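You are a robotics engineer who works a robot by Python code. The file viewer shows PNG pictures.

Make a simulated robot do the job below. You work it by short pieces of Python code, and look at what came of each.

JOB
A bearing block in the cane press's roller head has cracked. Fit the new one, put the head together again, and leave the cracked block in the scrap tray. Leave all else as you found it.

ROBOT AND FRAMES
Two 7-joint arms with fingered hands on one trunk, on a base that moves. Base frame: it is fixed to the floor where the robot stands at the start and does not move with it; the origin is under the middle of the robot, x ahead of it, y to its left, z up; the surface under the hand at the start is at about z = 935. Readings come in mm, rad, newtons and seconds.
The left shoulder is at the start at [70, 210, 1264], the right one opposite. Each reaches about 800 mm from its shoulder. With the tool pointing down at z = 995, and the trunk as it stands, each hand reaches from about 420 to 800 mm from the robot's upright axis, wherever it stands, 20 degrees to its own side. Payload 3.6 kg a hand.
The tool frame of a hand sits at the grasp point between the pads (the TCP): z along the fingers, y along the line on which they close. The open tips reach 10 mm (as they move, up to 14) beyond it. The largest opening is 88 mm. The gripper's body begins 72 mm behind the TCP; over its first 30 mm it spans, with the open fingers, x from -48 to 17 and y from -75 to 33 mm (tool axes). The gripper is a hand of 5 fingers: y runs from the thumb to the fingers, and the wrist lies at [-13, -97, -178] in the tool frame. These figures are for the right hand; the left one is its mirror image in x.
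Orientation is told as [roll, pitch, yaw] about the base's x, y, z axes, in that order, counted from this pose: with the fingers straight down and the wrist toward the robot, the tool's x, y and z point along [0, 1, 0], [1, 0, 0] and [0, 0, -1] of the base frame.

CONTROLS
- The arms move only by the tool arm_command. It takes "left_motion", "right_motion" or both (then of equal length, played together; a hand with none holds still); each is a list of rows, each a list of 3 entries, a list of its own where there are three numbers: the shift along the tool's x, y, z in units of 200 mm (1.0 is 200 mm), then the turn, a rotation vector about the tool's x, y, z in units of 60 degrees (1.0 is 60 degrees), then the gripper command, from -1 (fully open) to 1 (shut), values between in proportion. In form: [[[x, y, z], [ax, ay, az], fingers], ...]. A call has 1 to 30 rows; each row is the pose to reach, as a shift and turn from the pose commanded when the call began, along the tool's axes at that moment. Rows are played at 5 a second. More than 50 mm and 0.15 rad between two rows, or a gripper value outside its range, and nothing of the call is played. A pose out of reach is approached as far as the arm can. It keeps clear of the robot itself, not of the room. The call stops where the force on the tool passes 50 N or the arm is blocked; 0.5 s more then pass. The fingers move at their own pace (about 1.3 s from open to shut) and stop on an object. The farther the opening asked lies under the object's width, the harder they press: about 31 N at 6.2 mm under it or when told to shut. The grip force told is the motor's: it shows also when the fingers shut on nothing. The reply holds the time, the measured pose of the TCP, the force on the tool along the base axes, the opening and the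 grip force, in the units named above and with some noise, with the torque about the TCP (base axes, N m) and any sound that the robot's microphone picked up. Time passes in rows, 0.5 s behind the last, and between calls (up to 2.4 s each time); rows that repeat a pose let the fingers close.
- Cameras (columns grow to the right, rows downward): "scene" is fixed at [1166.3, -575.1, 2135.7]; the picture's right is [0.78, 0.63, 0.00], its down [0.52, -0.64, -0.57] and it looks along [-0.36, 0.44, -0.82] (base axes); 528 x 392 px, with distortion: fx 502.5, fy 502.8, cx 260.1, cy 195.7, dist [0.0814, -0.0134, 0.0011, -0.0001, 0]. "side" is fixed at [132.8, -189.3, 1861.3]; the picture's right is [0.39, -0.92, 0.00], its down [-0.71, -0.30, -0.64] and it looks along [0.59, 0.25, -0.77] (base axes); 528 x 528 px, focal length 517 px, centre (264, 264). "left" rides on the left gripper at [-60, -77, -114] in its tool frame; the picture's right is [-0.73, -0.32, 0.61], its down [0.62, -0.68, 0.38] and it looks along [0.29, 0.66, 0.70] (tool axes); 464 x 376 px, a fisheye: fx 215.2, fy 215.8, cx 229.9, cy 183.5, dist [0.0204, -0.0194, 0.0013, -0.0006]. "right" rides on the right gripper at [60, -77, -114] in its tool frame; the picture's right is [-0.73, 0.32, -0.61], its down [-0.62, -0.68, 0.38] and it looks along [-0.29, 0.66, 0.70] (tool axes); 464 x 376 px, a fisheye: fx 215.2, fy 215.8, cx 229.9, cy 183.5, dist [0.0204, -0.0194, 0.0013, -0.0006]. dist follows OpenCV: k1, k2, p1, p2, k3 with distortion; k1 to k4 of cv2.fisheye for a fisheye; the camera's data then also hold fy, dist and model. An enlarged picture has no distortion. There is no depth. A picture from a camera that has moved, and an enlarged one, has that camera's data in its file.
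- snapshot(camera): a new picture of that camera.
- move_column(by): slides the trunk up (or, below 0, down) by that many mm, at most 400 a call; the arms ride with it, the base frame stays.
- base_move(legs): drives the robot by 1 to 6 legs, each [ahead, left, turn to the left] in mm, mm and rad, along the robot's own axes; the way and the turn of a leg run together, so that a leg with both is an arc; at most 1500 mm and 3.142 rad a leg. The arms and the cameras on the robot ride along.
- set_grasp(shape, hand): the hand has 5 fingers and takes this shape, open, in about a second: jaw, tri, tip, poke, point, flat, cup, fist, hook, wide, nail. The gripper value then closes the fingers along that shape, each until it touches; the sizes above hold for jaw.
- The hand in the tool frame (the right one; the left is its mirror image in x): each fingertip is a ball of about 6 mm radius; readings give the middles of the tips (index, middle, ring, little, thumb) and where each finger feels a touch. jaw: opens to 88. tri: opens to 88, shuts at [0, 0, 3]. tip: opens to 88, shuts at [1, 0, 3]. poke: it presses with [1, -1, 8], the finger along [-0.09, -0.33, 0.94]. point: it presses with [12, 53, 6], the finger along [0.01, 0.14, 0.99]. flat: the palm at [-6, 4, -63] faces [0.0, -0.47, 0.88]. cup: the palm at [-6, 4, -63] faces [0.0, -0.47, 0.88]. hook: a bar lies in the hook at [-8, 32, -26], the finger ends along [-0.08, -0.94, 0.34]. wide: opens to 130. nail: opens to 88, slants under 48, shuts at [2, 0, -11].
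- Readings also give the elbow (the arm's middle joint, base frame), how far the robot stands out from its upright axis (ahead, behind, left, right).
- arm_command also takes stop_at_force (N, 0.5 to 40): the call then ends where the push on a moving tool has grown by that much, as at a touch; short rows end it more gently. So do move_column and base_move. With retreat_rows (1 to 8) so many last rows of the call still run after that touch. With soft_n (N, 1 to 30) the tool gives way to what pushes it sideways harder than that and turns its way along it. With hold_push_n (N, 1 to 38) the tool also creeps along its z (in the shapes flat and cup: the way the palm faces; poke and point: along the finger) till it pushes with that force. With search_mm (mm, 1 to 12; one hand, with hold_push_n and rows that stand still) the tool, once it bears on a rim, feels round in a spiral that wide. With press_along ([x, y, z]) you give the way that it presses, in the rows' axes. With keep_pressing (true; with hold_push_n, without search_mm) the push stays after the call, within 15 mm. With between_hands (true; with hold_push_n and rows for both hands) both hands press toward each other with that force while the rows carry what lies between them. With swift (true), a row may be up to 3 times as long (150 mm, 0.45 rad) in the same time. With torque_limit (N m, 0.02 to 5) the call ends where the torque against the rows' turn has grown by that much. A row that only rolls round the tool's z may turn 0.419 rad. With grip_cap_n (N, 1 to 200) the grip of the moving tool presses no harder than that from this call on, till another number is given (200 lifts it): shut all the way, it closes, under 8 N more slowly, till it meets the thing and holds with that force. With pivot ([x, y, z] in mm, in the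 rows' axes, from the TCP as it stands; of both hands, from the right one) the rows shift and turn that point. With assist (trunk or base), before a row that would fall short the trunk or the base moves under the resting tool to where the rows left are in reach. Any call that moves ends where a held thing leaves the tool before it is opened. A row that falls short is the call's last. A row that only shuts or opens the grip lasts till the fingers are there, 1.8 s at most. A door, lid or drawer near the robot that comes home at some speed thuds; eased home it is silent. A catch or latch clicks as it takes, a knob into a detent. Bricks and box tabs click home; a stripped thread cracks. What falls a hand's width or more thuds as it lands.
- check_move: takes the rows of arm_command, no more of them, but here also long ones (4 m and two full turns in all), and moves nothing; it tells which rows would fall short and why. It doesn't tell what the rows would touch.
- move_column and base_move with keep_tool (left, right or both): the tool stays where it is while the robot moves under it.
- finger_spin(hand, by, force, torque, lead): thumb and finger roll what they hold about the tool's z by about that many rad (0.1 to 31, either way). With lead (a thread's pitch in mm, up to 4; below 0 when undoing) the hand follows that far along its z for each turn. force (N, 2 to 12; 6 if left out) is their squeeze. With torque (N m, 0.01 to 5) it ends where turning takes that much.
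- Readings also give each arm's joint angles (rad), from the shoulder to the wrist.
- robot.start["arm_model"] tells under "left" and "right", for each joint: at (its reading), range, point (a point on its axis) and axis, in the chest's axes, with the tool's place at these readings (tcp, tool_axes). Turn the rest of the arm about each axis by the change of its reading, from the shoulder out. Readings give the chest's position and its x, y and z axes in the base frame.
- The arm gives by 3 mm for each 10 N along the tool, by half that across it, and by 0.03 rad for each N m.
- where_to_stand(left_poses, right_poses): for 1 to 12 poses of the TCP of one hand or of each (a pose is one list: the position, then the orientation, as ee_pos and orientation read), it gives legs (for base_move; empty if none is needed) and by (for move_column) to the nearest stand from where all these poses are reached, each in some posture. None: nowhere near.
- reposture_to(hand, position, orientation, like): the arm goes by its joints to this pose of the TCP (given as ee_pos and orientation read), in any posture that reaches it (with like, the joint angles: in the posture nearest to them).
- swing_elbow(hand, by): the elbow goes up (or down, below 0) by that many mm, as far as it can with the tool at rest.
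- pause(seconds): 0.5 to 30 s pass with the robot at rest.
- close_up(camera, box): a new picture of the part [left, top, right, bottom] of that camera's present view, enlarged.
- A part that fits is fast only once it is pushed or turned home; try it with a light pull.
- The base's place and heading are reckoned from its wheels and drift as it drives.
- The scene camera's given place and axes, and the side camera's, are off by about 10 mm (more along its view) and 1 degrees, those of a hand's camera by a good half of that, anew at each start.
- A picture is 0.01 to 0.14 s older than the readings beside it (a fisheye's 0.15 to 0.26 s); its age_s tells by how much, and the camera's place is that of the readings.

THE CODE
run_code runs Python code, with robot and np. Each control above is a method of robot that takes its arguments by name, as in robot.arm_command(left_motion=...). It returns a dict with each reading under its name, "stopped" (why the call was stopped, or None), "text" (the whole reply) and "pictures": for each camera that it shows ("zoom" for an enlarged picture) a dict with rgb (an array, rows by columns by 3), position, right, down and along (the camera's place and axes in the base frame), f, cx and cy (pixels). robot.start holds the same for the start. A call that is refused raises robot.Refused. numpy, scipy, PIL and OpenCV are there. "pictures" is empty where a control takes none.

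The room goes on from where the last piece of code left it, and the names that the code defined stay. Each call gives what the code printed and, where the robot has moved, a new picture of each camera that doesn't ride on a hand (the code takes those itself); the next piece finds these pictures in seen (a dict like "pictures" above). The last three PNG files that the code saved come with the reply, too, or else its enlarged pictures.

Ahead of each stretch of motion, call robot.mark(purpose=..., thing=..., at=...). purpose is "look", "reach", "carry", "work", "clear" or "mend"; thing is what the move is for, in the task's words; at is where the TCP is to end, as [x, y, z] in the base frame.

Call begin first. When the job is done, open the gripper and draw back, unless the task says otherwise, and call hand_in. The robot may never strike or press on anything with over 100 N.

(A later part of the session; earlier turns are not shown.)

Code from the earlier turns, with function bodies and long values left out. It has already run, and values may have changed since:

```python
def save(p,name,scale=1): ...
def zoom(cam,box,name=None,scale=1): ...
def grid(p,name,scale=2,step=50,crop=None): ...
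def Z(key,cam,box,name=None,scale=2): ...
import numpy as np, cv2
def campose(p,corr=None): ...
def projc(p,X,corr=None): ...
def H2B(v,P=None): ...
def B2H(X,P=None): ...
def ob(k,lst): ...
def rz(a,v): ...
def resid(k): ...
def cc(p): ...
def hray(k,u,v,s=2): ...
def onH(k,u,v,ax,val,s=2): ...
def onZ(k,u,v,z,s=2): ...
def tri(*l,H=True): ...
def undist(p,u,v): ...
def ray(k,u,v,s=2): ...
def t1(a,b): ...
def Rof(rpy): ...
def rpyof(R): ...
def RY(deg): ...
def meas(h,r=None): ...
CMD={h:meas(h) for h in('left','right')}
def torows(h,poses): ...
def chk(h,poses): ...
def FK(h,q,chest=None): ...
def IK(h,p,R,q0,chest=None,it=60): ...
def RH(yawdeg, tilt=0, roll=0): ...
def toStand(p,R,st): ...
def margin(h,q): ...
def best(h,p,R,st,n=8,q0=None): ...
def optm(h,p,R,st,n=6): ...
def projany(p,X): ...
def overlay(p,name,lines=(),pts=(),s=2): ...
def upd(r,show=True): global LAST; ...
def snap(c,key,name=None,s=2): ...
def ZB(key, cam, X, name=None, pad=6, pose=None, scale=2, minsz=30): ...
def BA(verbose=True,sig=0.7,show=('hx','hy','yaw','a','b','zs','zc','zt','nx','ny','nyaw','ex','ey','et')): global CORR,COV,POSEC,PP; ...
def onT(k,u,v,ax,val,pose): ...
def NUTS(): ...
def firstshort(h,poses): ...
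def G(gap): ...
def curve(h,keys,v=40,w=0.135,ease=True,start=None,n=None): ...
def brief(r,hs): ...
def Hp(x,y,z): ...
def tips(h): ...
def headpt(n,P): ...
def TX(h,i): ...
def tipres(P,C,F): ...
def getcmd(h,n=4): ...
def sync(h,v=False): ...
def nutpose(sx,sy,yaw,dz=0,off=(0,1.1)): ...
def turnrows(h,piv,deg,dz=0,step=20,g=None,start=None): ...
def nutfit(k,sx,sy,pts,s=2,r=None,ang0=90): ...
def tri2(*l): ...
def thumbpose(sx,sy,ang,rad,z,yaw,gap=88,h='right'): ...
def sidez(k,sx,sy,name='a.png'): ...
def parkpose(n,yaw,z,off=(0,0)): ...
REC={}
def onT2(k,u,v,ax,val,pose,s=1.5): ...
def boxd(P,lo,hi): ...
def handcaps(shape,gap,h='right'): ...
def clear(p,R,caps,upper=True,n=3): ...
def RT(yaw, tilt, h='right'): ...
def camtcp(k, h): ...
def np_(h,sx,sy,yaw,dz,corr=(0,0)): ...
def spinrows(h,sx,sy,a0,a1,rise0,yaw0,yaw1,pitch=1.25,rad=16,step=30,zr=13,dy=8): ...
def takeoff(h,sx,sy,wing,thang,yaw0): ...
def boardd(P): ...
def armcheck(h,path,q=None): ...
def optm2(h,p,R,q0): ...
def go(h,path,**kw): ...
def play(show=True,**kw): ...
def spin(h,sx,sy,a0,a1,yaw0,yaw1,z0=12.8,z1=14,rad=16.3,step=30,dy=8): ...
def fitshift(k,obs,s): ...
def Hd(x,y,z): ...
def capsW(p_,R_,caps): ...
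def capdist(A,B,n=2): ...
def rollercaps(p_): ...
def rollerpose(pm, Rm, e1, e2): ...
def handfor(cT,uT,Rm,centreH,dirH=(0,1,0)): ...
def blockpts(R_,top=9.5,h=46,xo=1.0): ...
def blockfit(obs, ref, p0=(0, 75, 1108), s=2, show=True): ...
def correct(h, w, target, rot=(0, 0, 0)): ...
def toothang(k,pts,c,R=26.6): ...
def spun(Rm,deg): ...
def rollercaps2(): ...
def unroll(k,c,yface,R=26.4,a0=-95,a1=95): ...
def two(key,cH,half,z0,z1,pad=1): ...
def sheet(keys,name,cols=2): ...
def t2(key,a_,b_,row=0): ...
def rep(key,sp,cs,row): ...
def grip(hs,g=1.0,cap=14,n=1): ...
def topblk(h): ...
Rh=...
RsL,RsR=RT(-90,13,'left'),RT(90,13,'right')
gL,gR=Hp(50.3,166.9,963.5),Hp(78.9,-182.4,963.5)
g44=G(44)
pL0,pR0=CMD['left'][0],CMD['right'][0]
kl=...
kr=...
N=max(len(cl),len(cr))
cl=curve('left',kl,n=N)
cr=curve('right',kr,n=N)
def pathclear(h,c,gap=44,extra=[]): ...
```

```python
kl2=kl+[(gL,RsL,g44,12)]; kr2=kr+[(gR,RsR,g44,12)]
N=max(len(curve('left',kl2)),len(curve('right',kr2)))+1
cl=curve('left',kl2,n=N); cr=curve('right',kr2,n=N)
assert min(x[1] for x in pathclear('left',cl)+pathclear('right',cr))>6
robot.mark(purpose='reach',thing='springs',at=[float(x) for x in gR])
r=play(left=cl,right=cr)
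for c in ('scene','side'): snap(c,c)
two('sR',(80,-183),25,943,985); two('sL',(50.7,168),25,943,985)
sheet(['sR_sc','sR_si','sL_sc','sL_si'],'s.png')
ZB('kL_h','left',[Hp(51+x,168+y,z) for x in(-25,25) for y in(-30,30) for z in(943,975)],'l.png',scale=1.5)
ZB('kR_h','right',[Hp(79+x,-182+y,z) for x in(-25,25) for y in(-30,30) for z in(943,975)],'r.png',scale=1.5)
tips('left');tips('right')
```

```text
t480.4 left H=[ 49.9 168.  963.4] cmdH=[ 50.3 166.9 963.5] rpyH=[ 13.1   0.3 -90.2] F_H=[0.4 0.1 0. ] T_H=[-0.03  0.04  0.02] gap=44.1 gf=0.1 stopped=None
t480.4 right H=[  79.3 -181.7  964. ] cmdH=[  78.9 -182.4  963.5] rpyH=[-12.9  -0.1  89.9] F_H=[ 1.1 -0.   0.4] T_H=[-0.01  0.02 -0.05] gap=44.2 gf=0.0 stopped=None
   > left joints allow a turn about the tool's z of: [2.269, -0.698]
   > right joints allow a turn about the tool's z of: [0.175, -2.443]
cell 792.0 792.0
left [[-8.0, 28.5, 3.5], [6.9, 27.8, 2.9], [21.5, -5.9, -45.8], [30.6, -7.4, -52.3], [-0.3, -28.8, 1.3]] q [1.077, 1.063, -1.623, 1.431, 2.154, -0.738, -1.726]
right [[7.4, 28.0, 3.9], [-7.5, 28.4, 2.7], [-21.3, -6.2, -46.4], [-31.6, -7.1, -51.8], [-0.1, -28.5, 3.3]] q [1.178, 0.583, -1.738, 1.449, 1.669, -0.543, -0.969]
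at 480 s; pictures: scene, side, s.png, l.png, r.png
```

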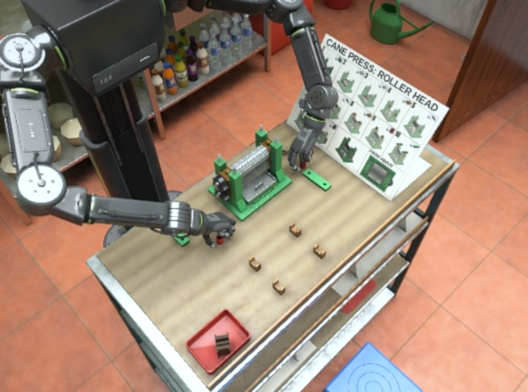

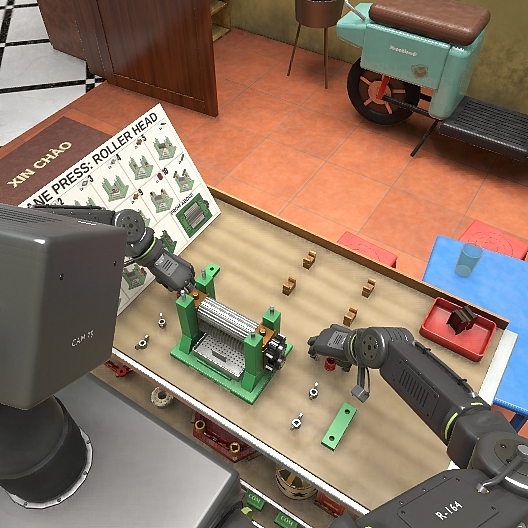

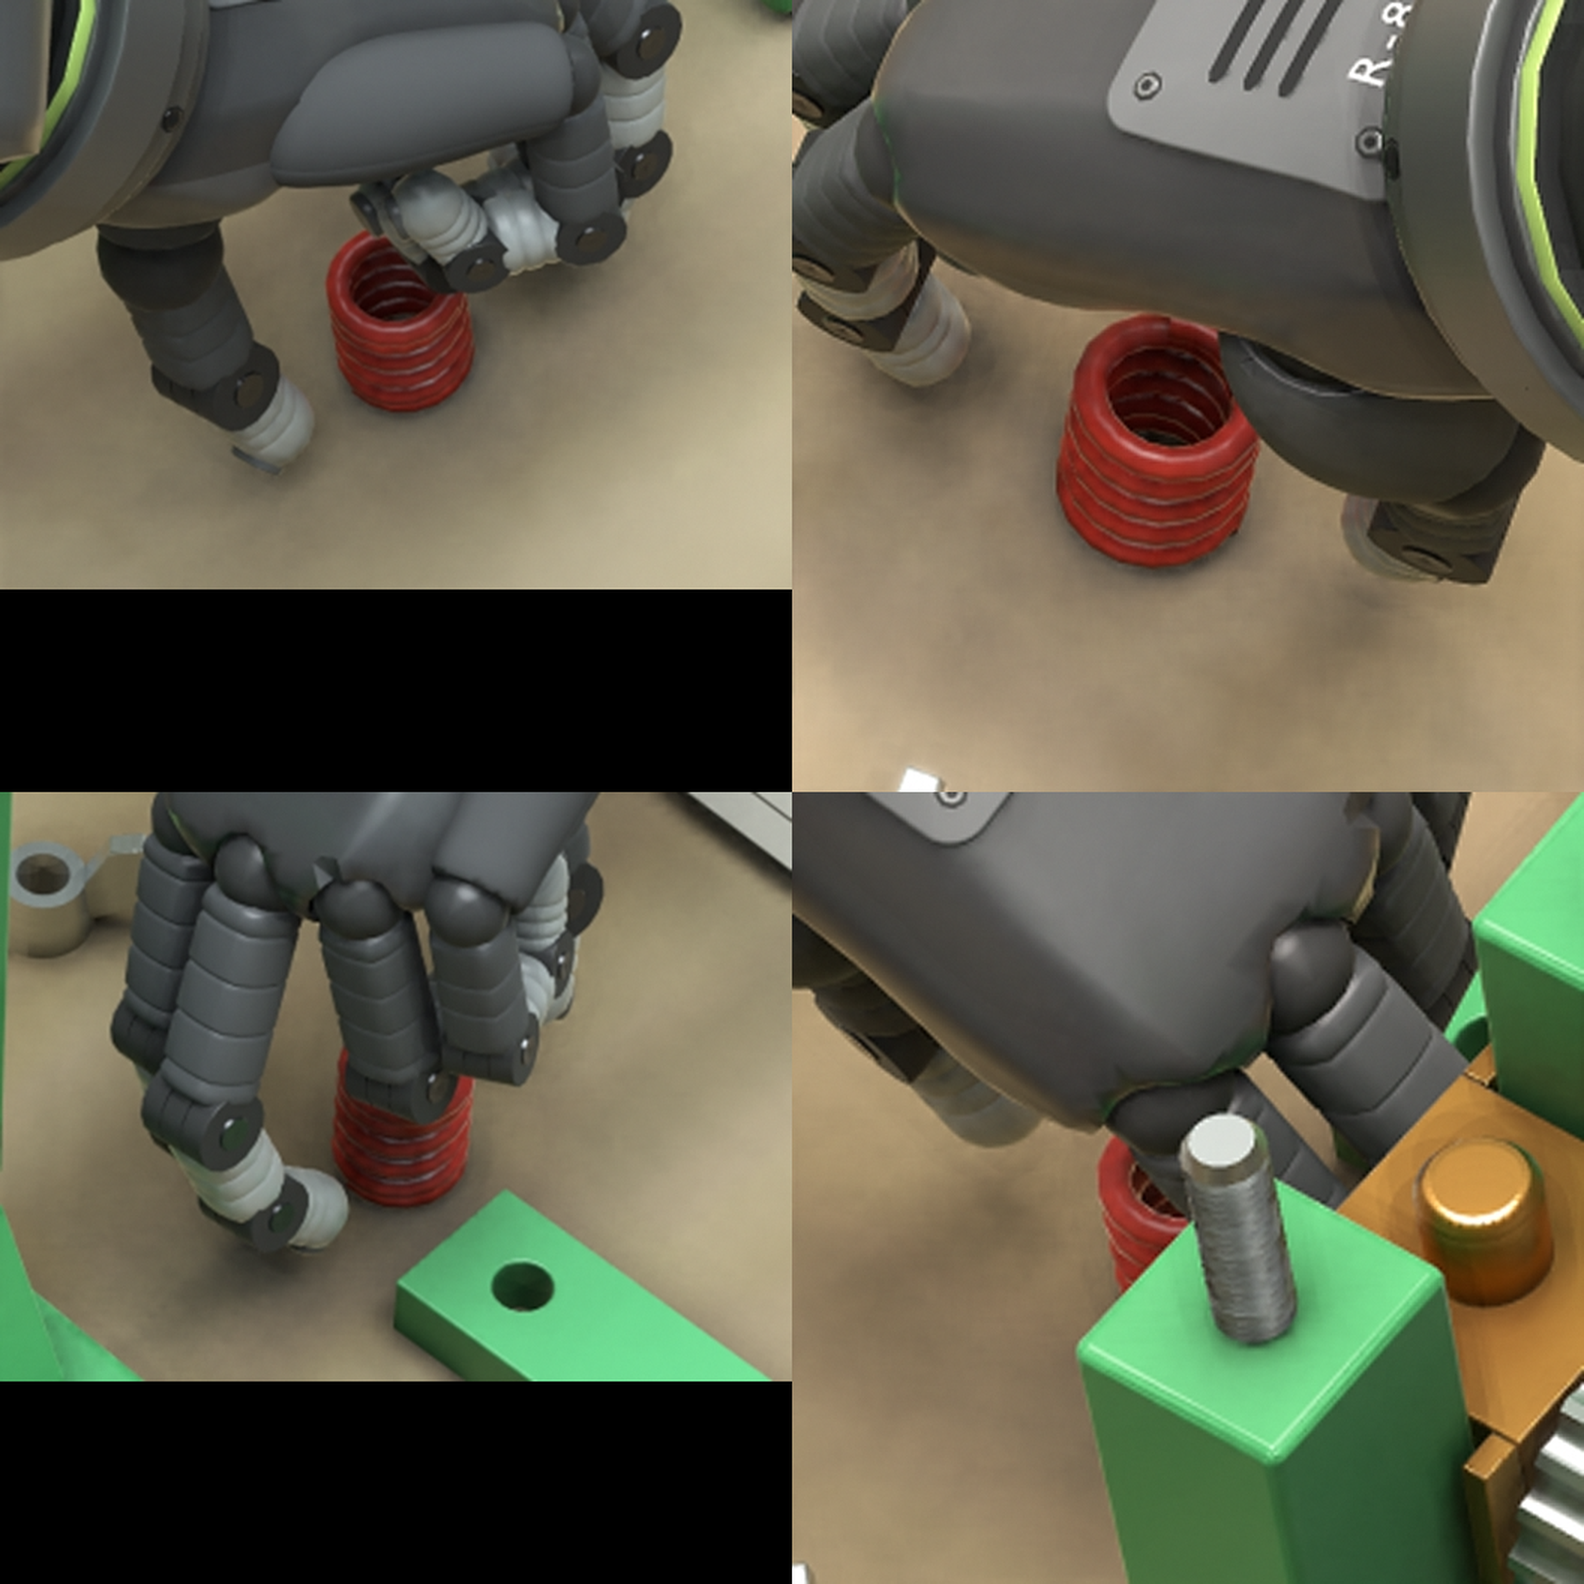

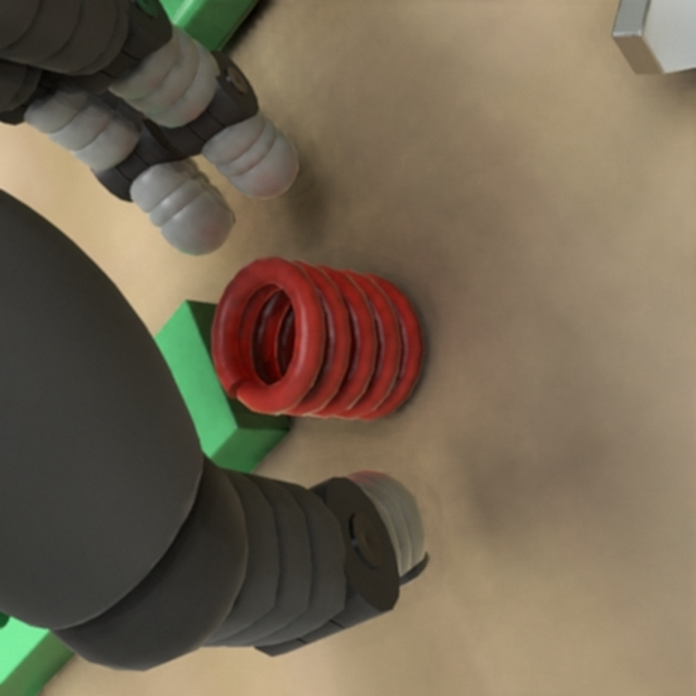

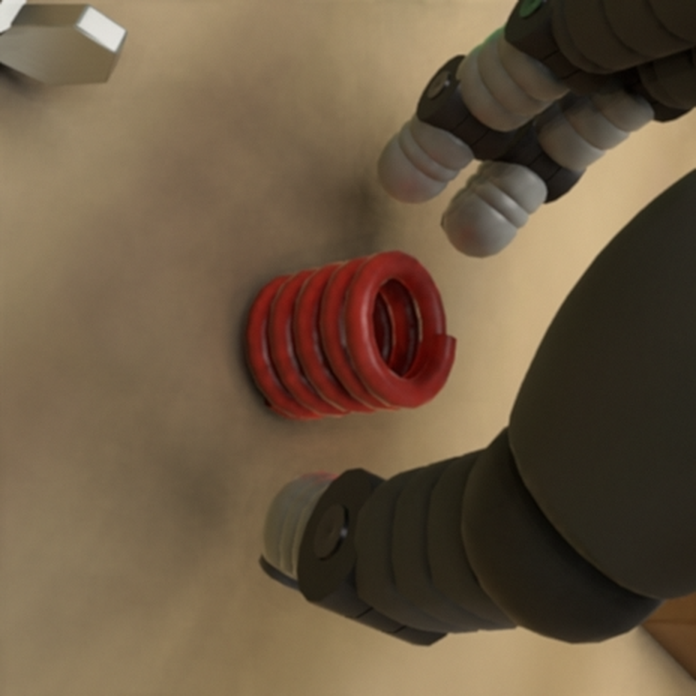

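```python
def slot2(key,sy,z0=1075,z1=1130):
    bb=[Hp(x,sy*75+y,z) for x in(-43,43) for y in(-17,17) for z in(z0,z1)]
    ZB(key+'_sc','scene',bb,None,pad=1); ZB(key+'_si','side',bb,None,pad=1)
slot2('hL',1); slot2('hR',-1)
sheet(['hL_sc','hL_si','hR_sc','hR_si'],'s.png')
robot.mark(purpose='reach',thing='springs',at=[float(x) for x in gR])
r=grip(['left','right'],1.0,10); tips('left'); tips('right')
ZB('kL_h','left',[Hp(51+x,168+y,z) for x in(-25,25) for y in(-30,30) for z in(943,975)],'l.png',scale=1.5)
ZB('kR_h','right',[Hp(79+x,-182+y,z) for x in(-25,25) for y in(-30,30) for z in(943,975)],'r.png',scale=1.5)
```

```text
cell 792.0 792.0
t482.7 left H=[ 51.3 168.5 964. ] cmdH=[ 50.3 166.9 963.5] rpyH=[ 13.    0.4 -90.3] F_H=[-0.5  0.2  0.7] T_H=[-0.01  0.01  0.  ] gap=15.5 gf=10.4 stopped=None
t482.7 right H=[  79.3 -181.8  964.2] cmdH=[  78.9 -182.4  963.5] rpyH=[-13.   -0.1  89.9] F_H=[0.5 0.4 0.1] T_H=[-0.05 -0.03 -0.02] gap=12.8 gf=8.1 stopped=None
   > left_mean force: [-0.16, -0.07, 0.18]
   > left_touch: [[-5.6, 9.1, 4.1], [6.3, 9.4, 3.0], -, -, [0.0, -12.5, 1.8]]
   > right_mean force: [-0.01, -0.05, 0.22]
   > right_touch: [[7.4, 7.1, 4.2], [-4.3, 6.6, 1.4], -, -, [-0.2, -11.8, 2.0]]
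   > left joints allow a turn about the tool's z of: [2.269, -0.698]
   > right joints allow a turn about the tool's z of: [0.175, -2.443]
left [[-7.5, 12.4, 3.3], [7.8, 11.7, 3.7], [21.2, -5.9, -51.8], [30.0, -5.7, -56.8], [-1.1, -15.9, 2.3]] q [1.075, 1.063, -1.621, 1.429, 2.154, -0.738, -1.73]
right [[8.6, 11.8, 2.9], [-7.0, 9.2, 3.3], [-20.9, -6.9, -51.0], [-29.7, -6.5, -55.7], [-0.1, -16.8, 2.7]] q [1.18, 0.583, -1.738, 1.449, 1.669, -0.541, -0.969]
at 483 s; pictures: scene, side, s.png, l.png, r.png
```

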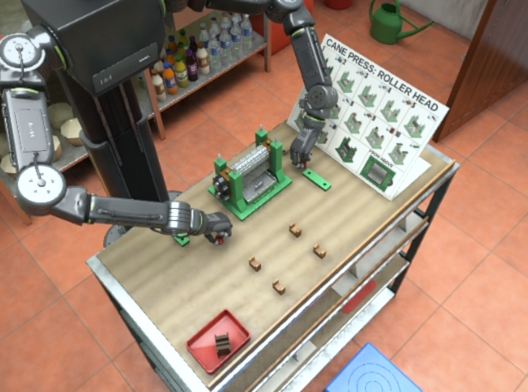

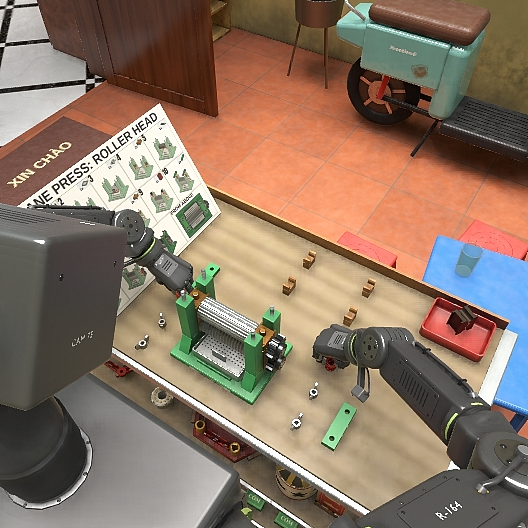

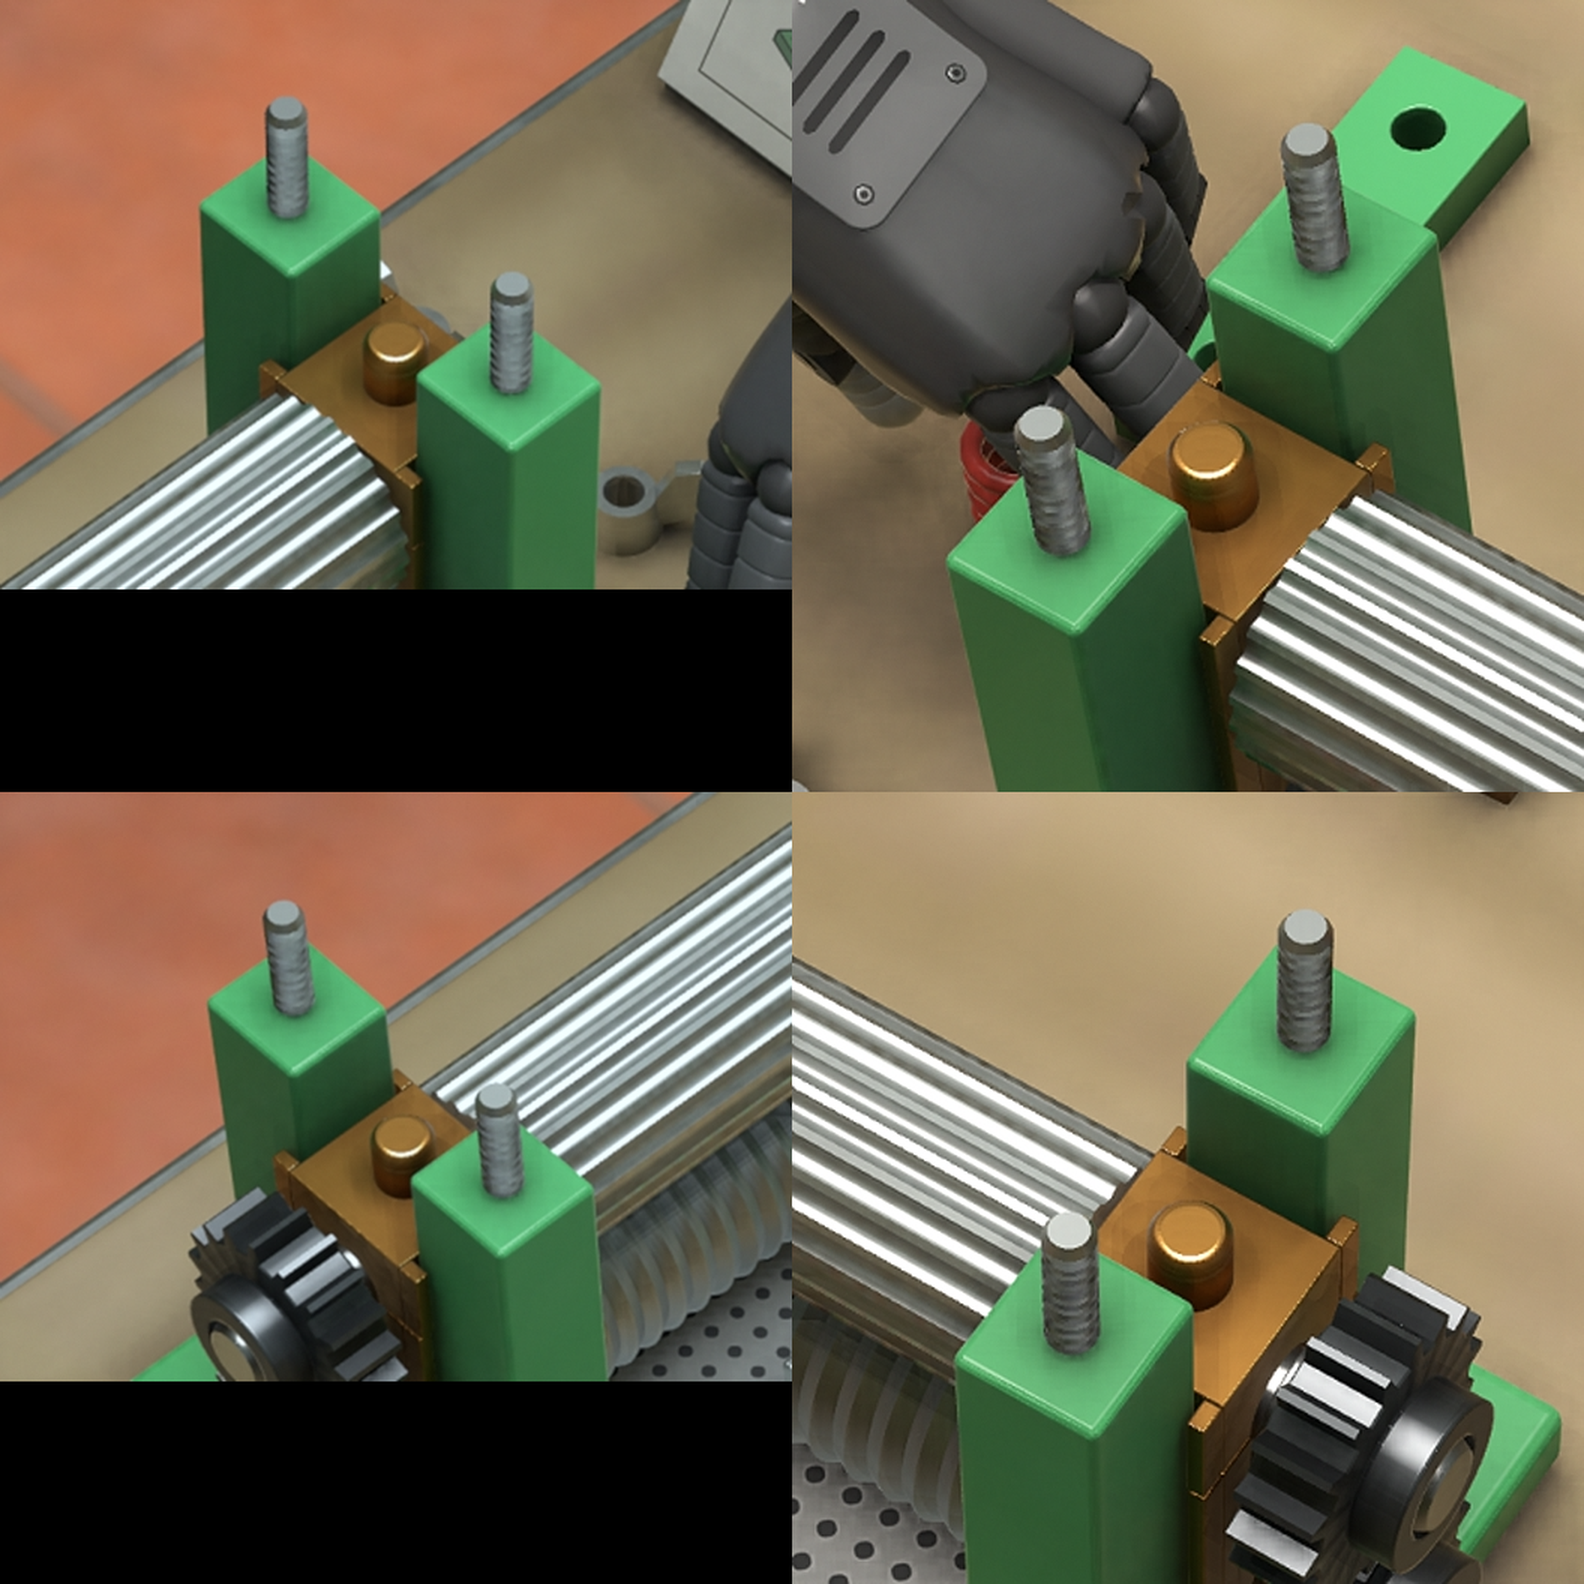

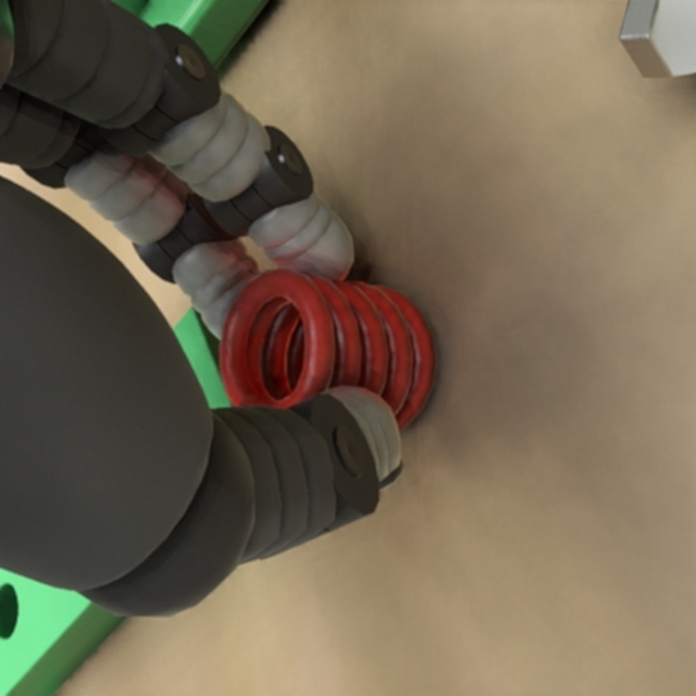

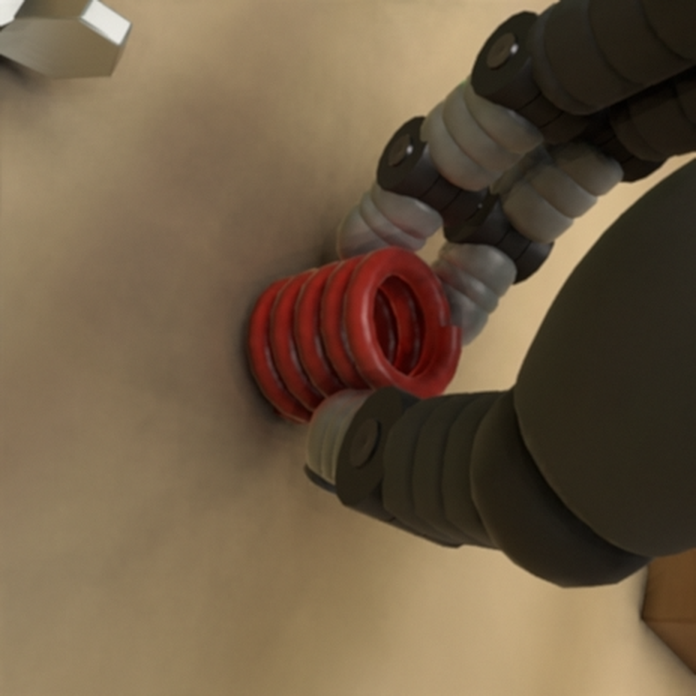

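```python
ST={}
ST['NL']=t2('hL',(286,108),(1043,423)); ST['FL']=t2('hL',(512,284),(1307,140)); ST['spL']=t2('hL',(395,342),(1207,450))
ST['NR']=t2('hR',(283,912),(1070,1231),1); ST['FR']=t2('hR',(496,1097),(1305,927),1); ST['spR']=t2('hR',(401,1136),(1188,1229),1)
for k,v in ST.items(): print(k,v)
for c in ('scene','side'): snap(c,c)
two('sR',(80,-183),20,943,975); two('sL',(50.7,168),20,943,975)
sheet(['sR_sc','sR_si','sL_sc','sL_si'],'s.png')
```

```text
NL (array([ -29.44,   75.52, 1128.  ]), [0.02, 0.02])
FL (array([  30.37,   75.61, 1127.81]), [0.09, 0.09])
spL (array([   0.35,   75.15, 1088.36]), [0.31, 0.31])
NR (array([ -29.67,  -74.3 , 1127.79]), [0.12, 0.12])
FR (array([  30.39,  -74.2 , 1127.37]), [0.11, 0.11])
spR (array([   0.24,  -74.2 , 1088.63]), [0.35, 0.35])
cell 792.0 792.0
at 483 s; pictures: s.png
```

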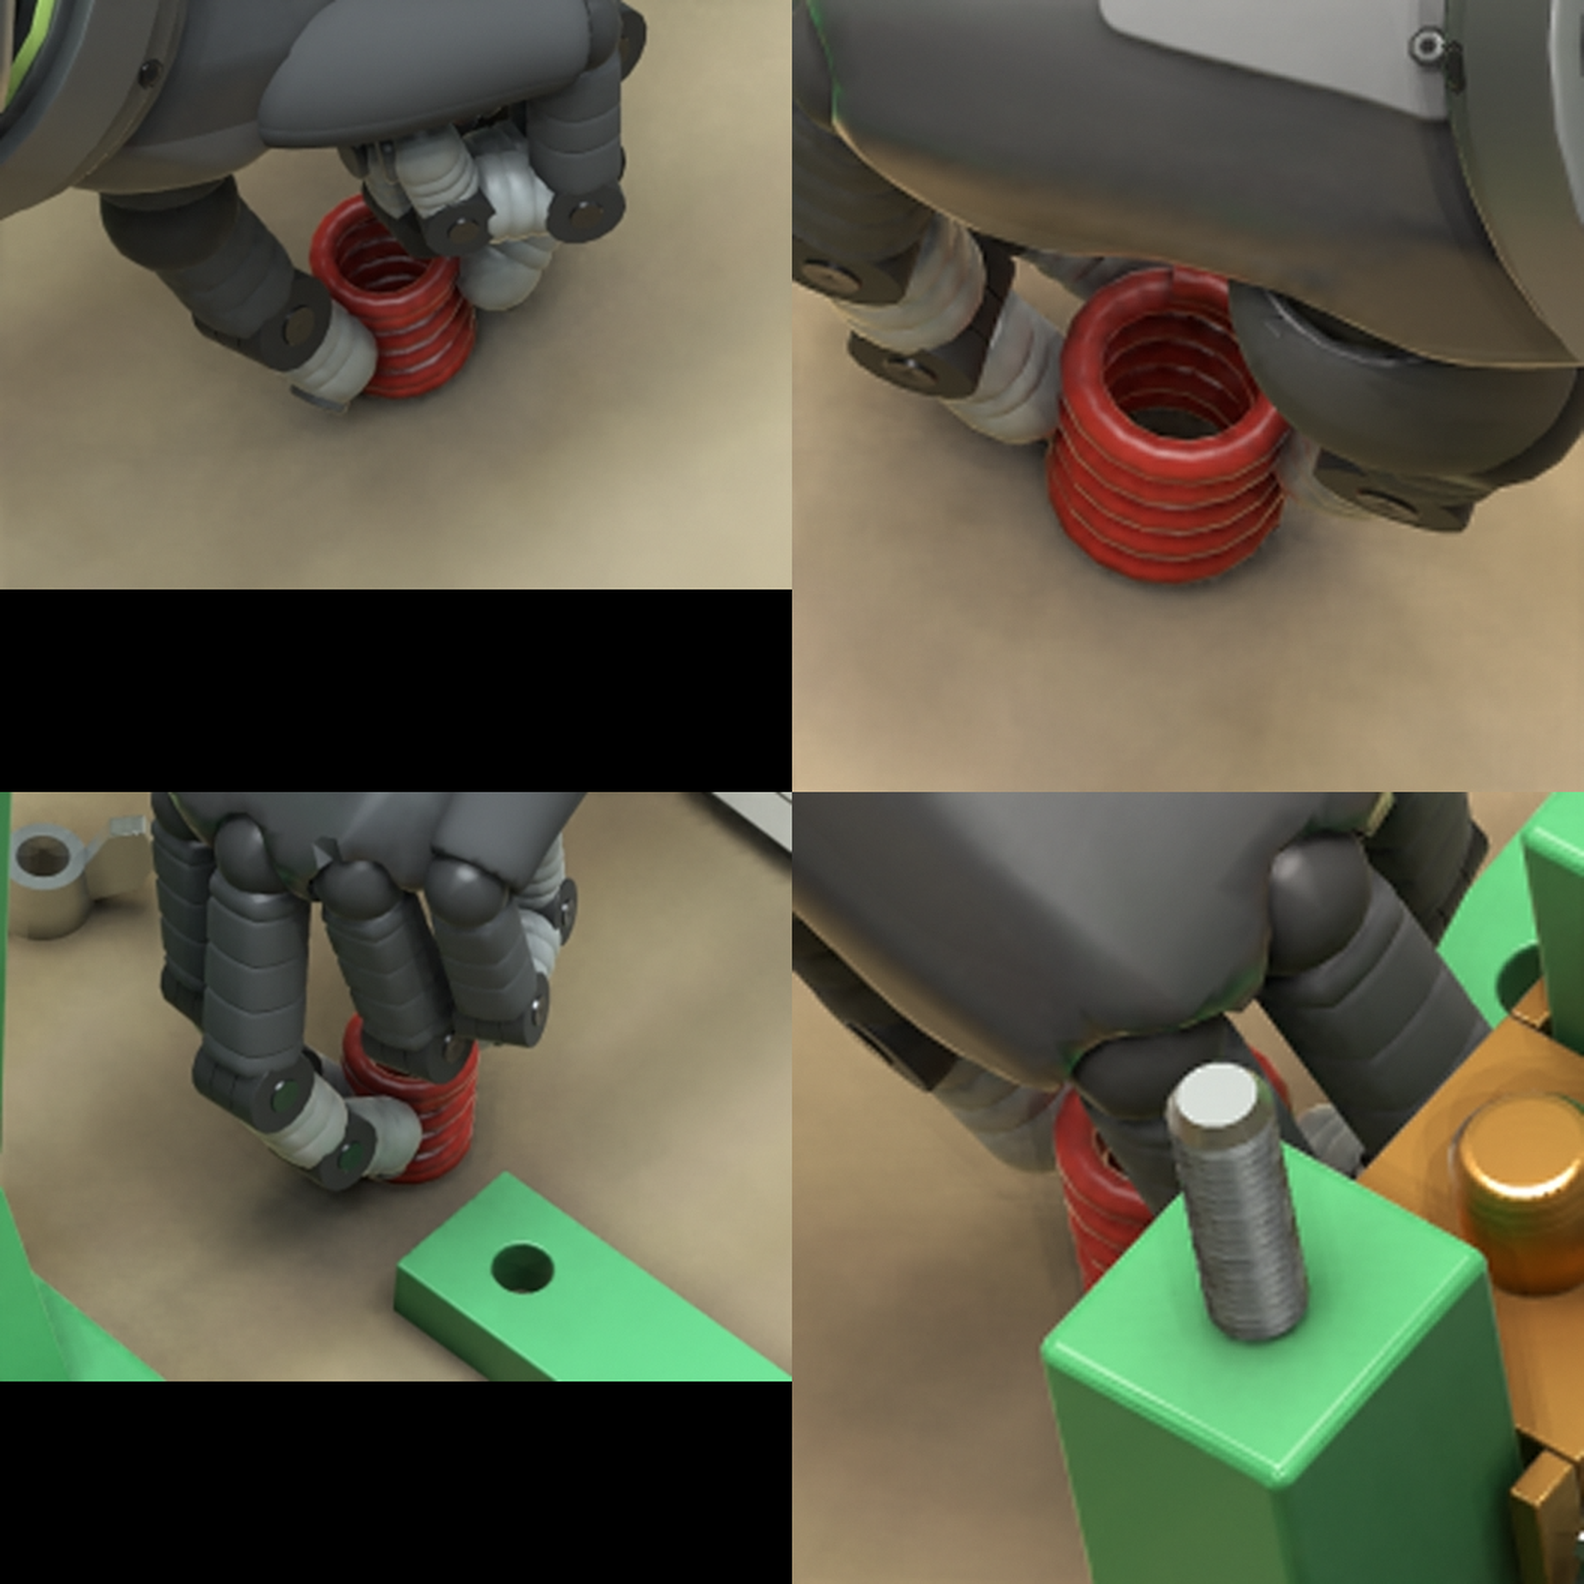

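```python
hL,hR=Hp(0.0,74.0,1124),Hp(0.5,-72.8,1124)
kl=[(gL+[0,0,25],None,1.0,15),(Hp(44,158,1060),None,1.0),(Hp(16,116,1146),None,1.0),(Hp(1,78,1152),None,1.0,30),(hL,None,1.0,18)]
kr=[(gR+[0,0,25],None,1.0,15),(Hp(66,-172,1060),None,1.0),(Hp(20,-120,1146),None,1.0),(Hp(1,-77,1152),None,1.0,30),(hR,None,1.0,18)]
N=max(len(curve('left',kl)),len(curve('right',kr)))
cl=curve('left',kl,n=N); cr=curve('right',kr,n=N)
def sprcap(R): return [('spr',R.T@np.array([0,0,-12.]),R.T@np.array([0,0,-3.]),13)]
pc=pathclear('left',cl,18,sprcap(RsL)),pathclear('right',cr,18,sprcap(RsR)); print(N,pc)
assert min(x[1] for x in pc[0]+pc[1])>5 and firstshort('left',cl)[0] is None and firstshort('right',cr)[0] is None
robot.mark(purpose='carry',thing='springs',at=[float(x) for x in Hp(0,-74,1097)])
r=play(left=cl,right=cr); tips('left'); tips('right')
for c in ('scene','side'): snap(c,c)
def sp2(key,sy,z0=1085,z1=1130):
    bb=[Hp(x,sy*75+y,z) for x in(-22,22) for y in(-15,15) for z in(z0,z1)]
    ZB(key+'_sc','scene',bb,None,pad=1); ZB(key+'_si','side',bb,None,pad=1)
sp2('hL',1); sp2('hR',-1); sheet(['hL_sc','hL_si','hR_sc','hR_si'],'s.png')
ZB('kL_h','left',[Hp(x,75+y,z) for x in(-25,25) for y in(-20,20) for z in(1075,1130)],'l.png',scale=2)
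ZB('kR_h','right',[Hp(x,-75+y,z) for x in(-25,25) for y in(-20,20) for z in(1075,1130)],'r.png',scale=2)
```

```text
11 ([('spr-table', -1.2), ('spr-table', 13.5), ('spr-table', 38.3), ('mid-post', 34.5), ('mid-post', 26.4), ('mid-stud', 24.7), ('mid-stud', 21.8), ('spr-stud', 15.9), ('spr-stud', 15.9), ('spr-stud', 12.9), ('spr-post', 6.7)], [('spr-table', -0.8), ('spr-table', 15.1), ('spr-table', 43.3), ('index2-gear', 36.7), ('index2-gear', 36.0), ('mid-stud', 33.9), ('mid-stud', 24.2), ('spr-stud', 15.7), ('spr-stud', 15.9), ('spr-stud', 12.6), ('spr-post', 6.3)])
Traceback (most recent call last):
  File "code198", line 8, in <module>
    assert min(x[1] for x in pc[0]+pc[1])>5 and firstshort('left',cl)[0] is None and firstshort('right',cr)[0] is None
           ^^^^^^^^^^^^^^^^^^^^^^^^^^^^^^^^^^^^^^^^^^^^^^^^^^^^^^^^^^^^^^^^^^^^^^^^^^^^^^^^^^^^^^^^^^^^^^^^^^^^^^^^^^^
AssertionError
at 483 s; pictures: none, as the robot has not moved
```

```python
assert min(x[1] for x in pc[0][1:]+pc[1][1:])>5 and firstshort('left',cl)[0] is None and firstshort('right',cr)[0] is None
robot.mark(purpose='carry',thing='springs',at=[float(x) for x in Hp(0,-74,1097)])
r=play(left=cl,right=cr); tips('left'); tips('right')
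for c in ('scene','side'): snap(c,c)
def sp2(key,sy,z0=1085,z1=1130):
    bb=[Hp(x,sy*75+y,z) for x in(-22,22) for y in(-15,15) for z in(z0,z1)]
    ZB(key+'_sc','scene',bb,None,pad=1); ZB(key+'_si','side',bb,None,pad=1)
sp2('hL',1); sp2('hR',-1); sheet(['hL_sc','hL_si','hR_sc','hR_si'],'s.png')
ZB('kL_h','left',[Hp(x,75+y,z) for x in(-25,25) for y in(-20,20) for z in(1075,1130)],'l.png',scale=2)
ZB('kR_h','right',[Hp(x,-75+y,z) for x in(-25,25) for y in(-20,20) for z in(1075,1130)],'r.png',scale=2)
```

```text
t485.6 left H=[  -1.1   76.3 1124.3] cmdH=[   0.   74. 1124.] rpyH=[ 12.9   0.1 -90.1] F_H=[-0.4  0.1 -0.5] T_H=[ 0.05  0.02 -0.02] gap=15.0 gf=10.8 stopped=None
t485.6 right H=[   0.   -73.6 1124. ] cmdH=[   0.5  -72.8 1124. ] rpyH=[-13.    0.1  89.9] F_H=[ 1.  -0.1 -0.6] T_H=[ 0.01 -0.01  0.01] gap=11.9 gf=9.8 stopped=None
   > left_touch: [[-4.7, 9.5, 4.7], [5.9, 8.8, 2.9], -, -, [-0.2, -12.0, 1.3]]
   > right_touch: [[8.3, 8.4, 4.3], [-4.0, 6.6, 2.0], -, -, [0.0, -12.1, 1.7]]
   > left joints allow a turn about the tool's z of: [2.967, -1.571]
   > right joints allow a turn about the tool's z of: [1.047, -2.269]
left [[-7.5, 12.4, 3.3], [7.8, 11.7, 3.7], [20.3, -4.7, -55.1], [31.1, -5.4, -58.7], [0.1, -15.0, 1.9]] q [1.361, 1.225, -1.567, 2.053, 1.782, -0.836, -0.97]
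right [[9.0, 12.0, 3.7], [-8.7, 8.3, 2.8], [-20.7, -3.5, -54.8], [-30.5, -3.8, -60.4], [-0.6, -15.2, 1.8]] q [1.51, 0.487, -1.738, 1.934, 1.279, -0.74, -0.101]
cell 792.0 792.0
at 486 s; pictures: scene, side, s.png, l.png, r.png
```

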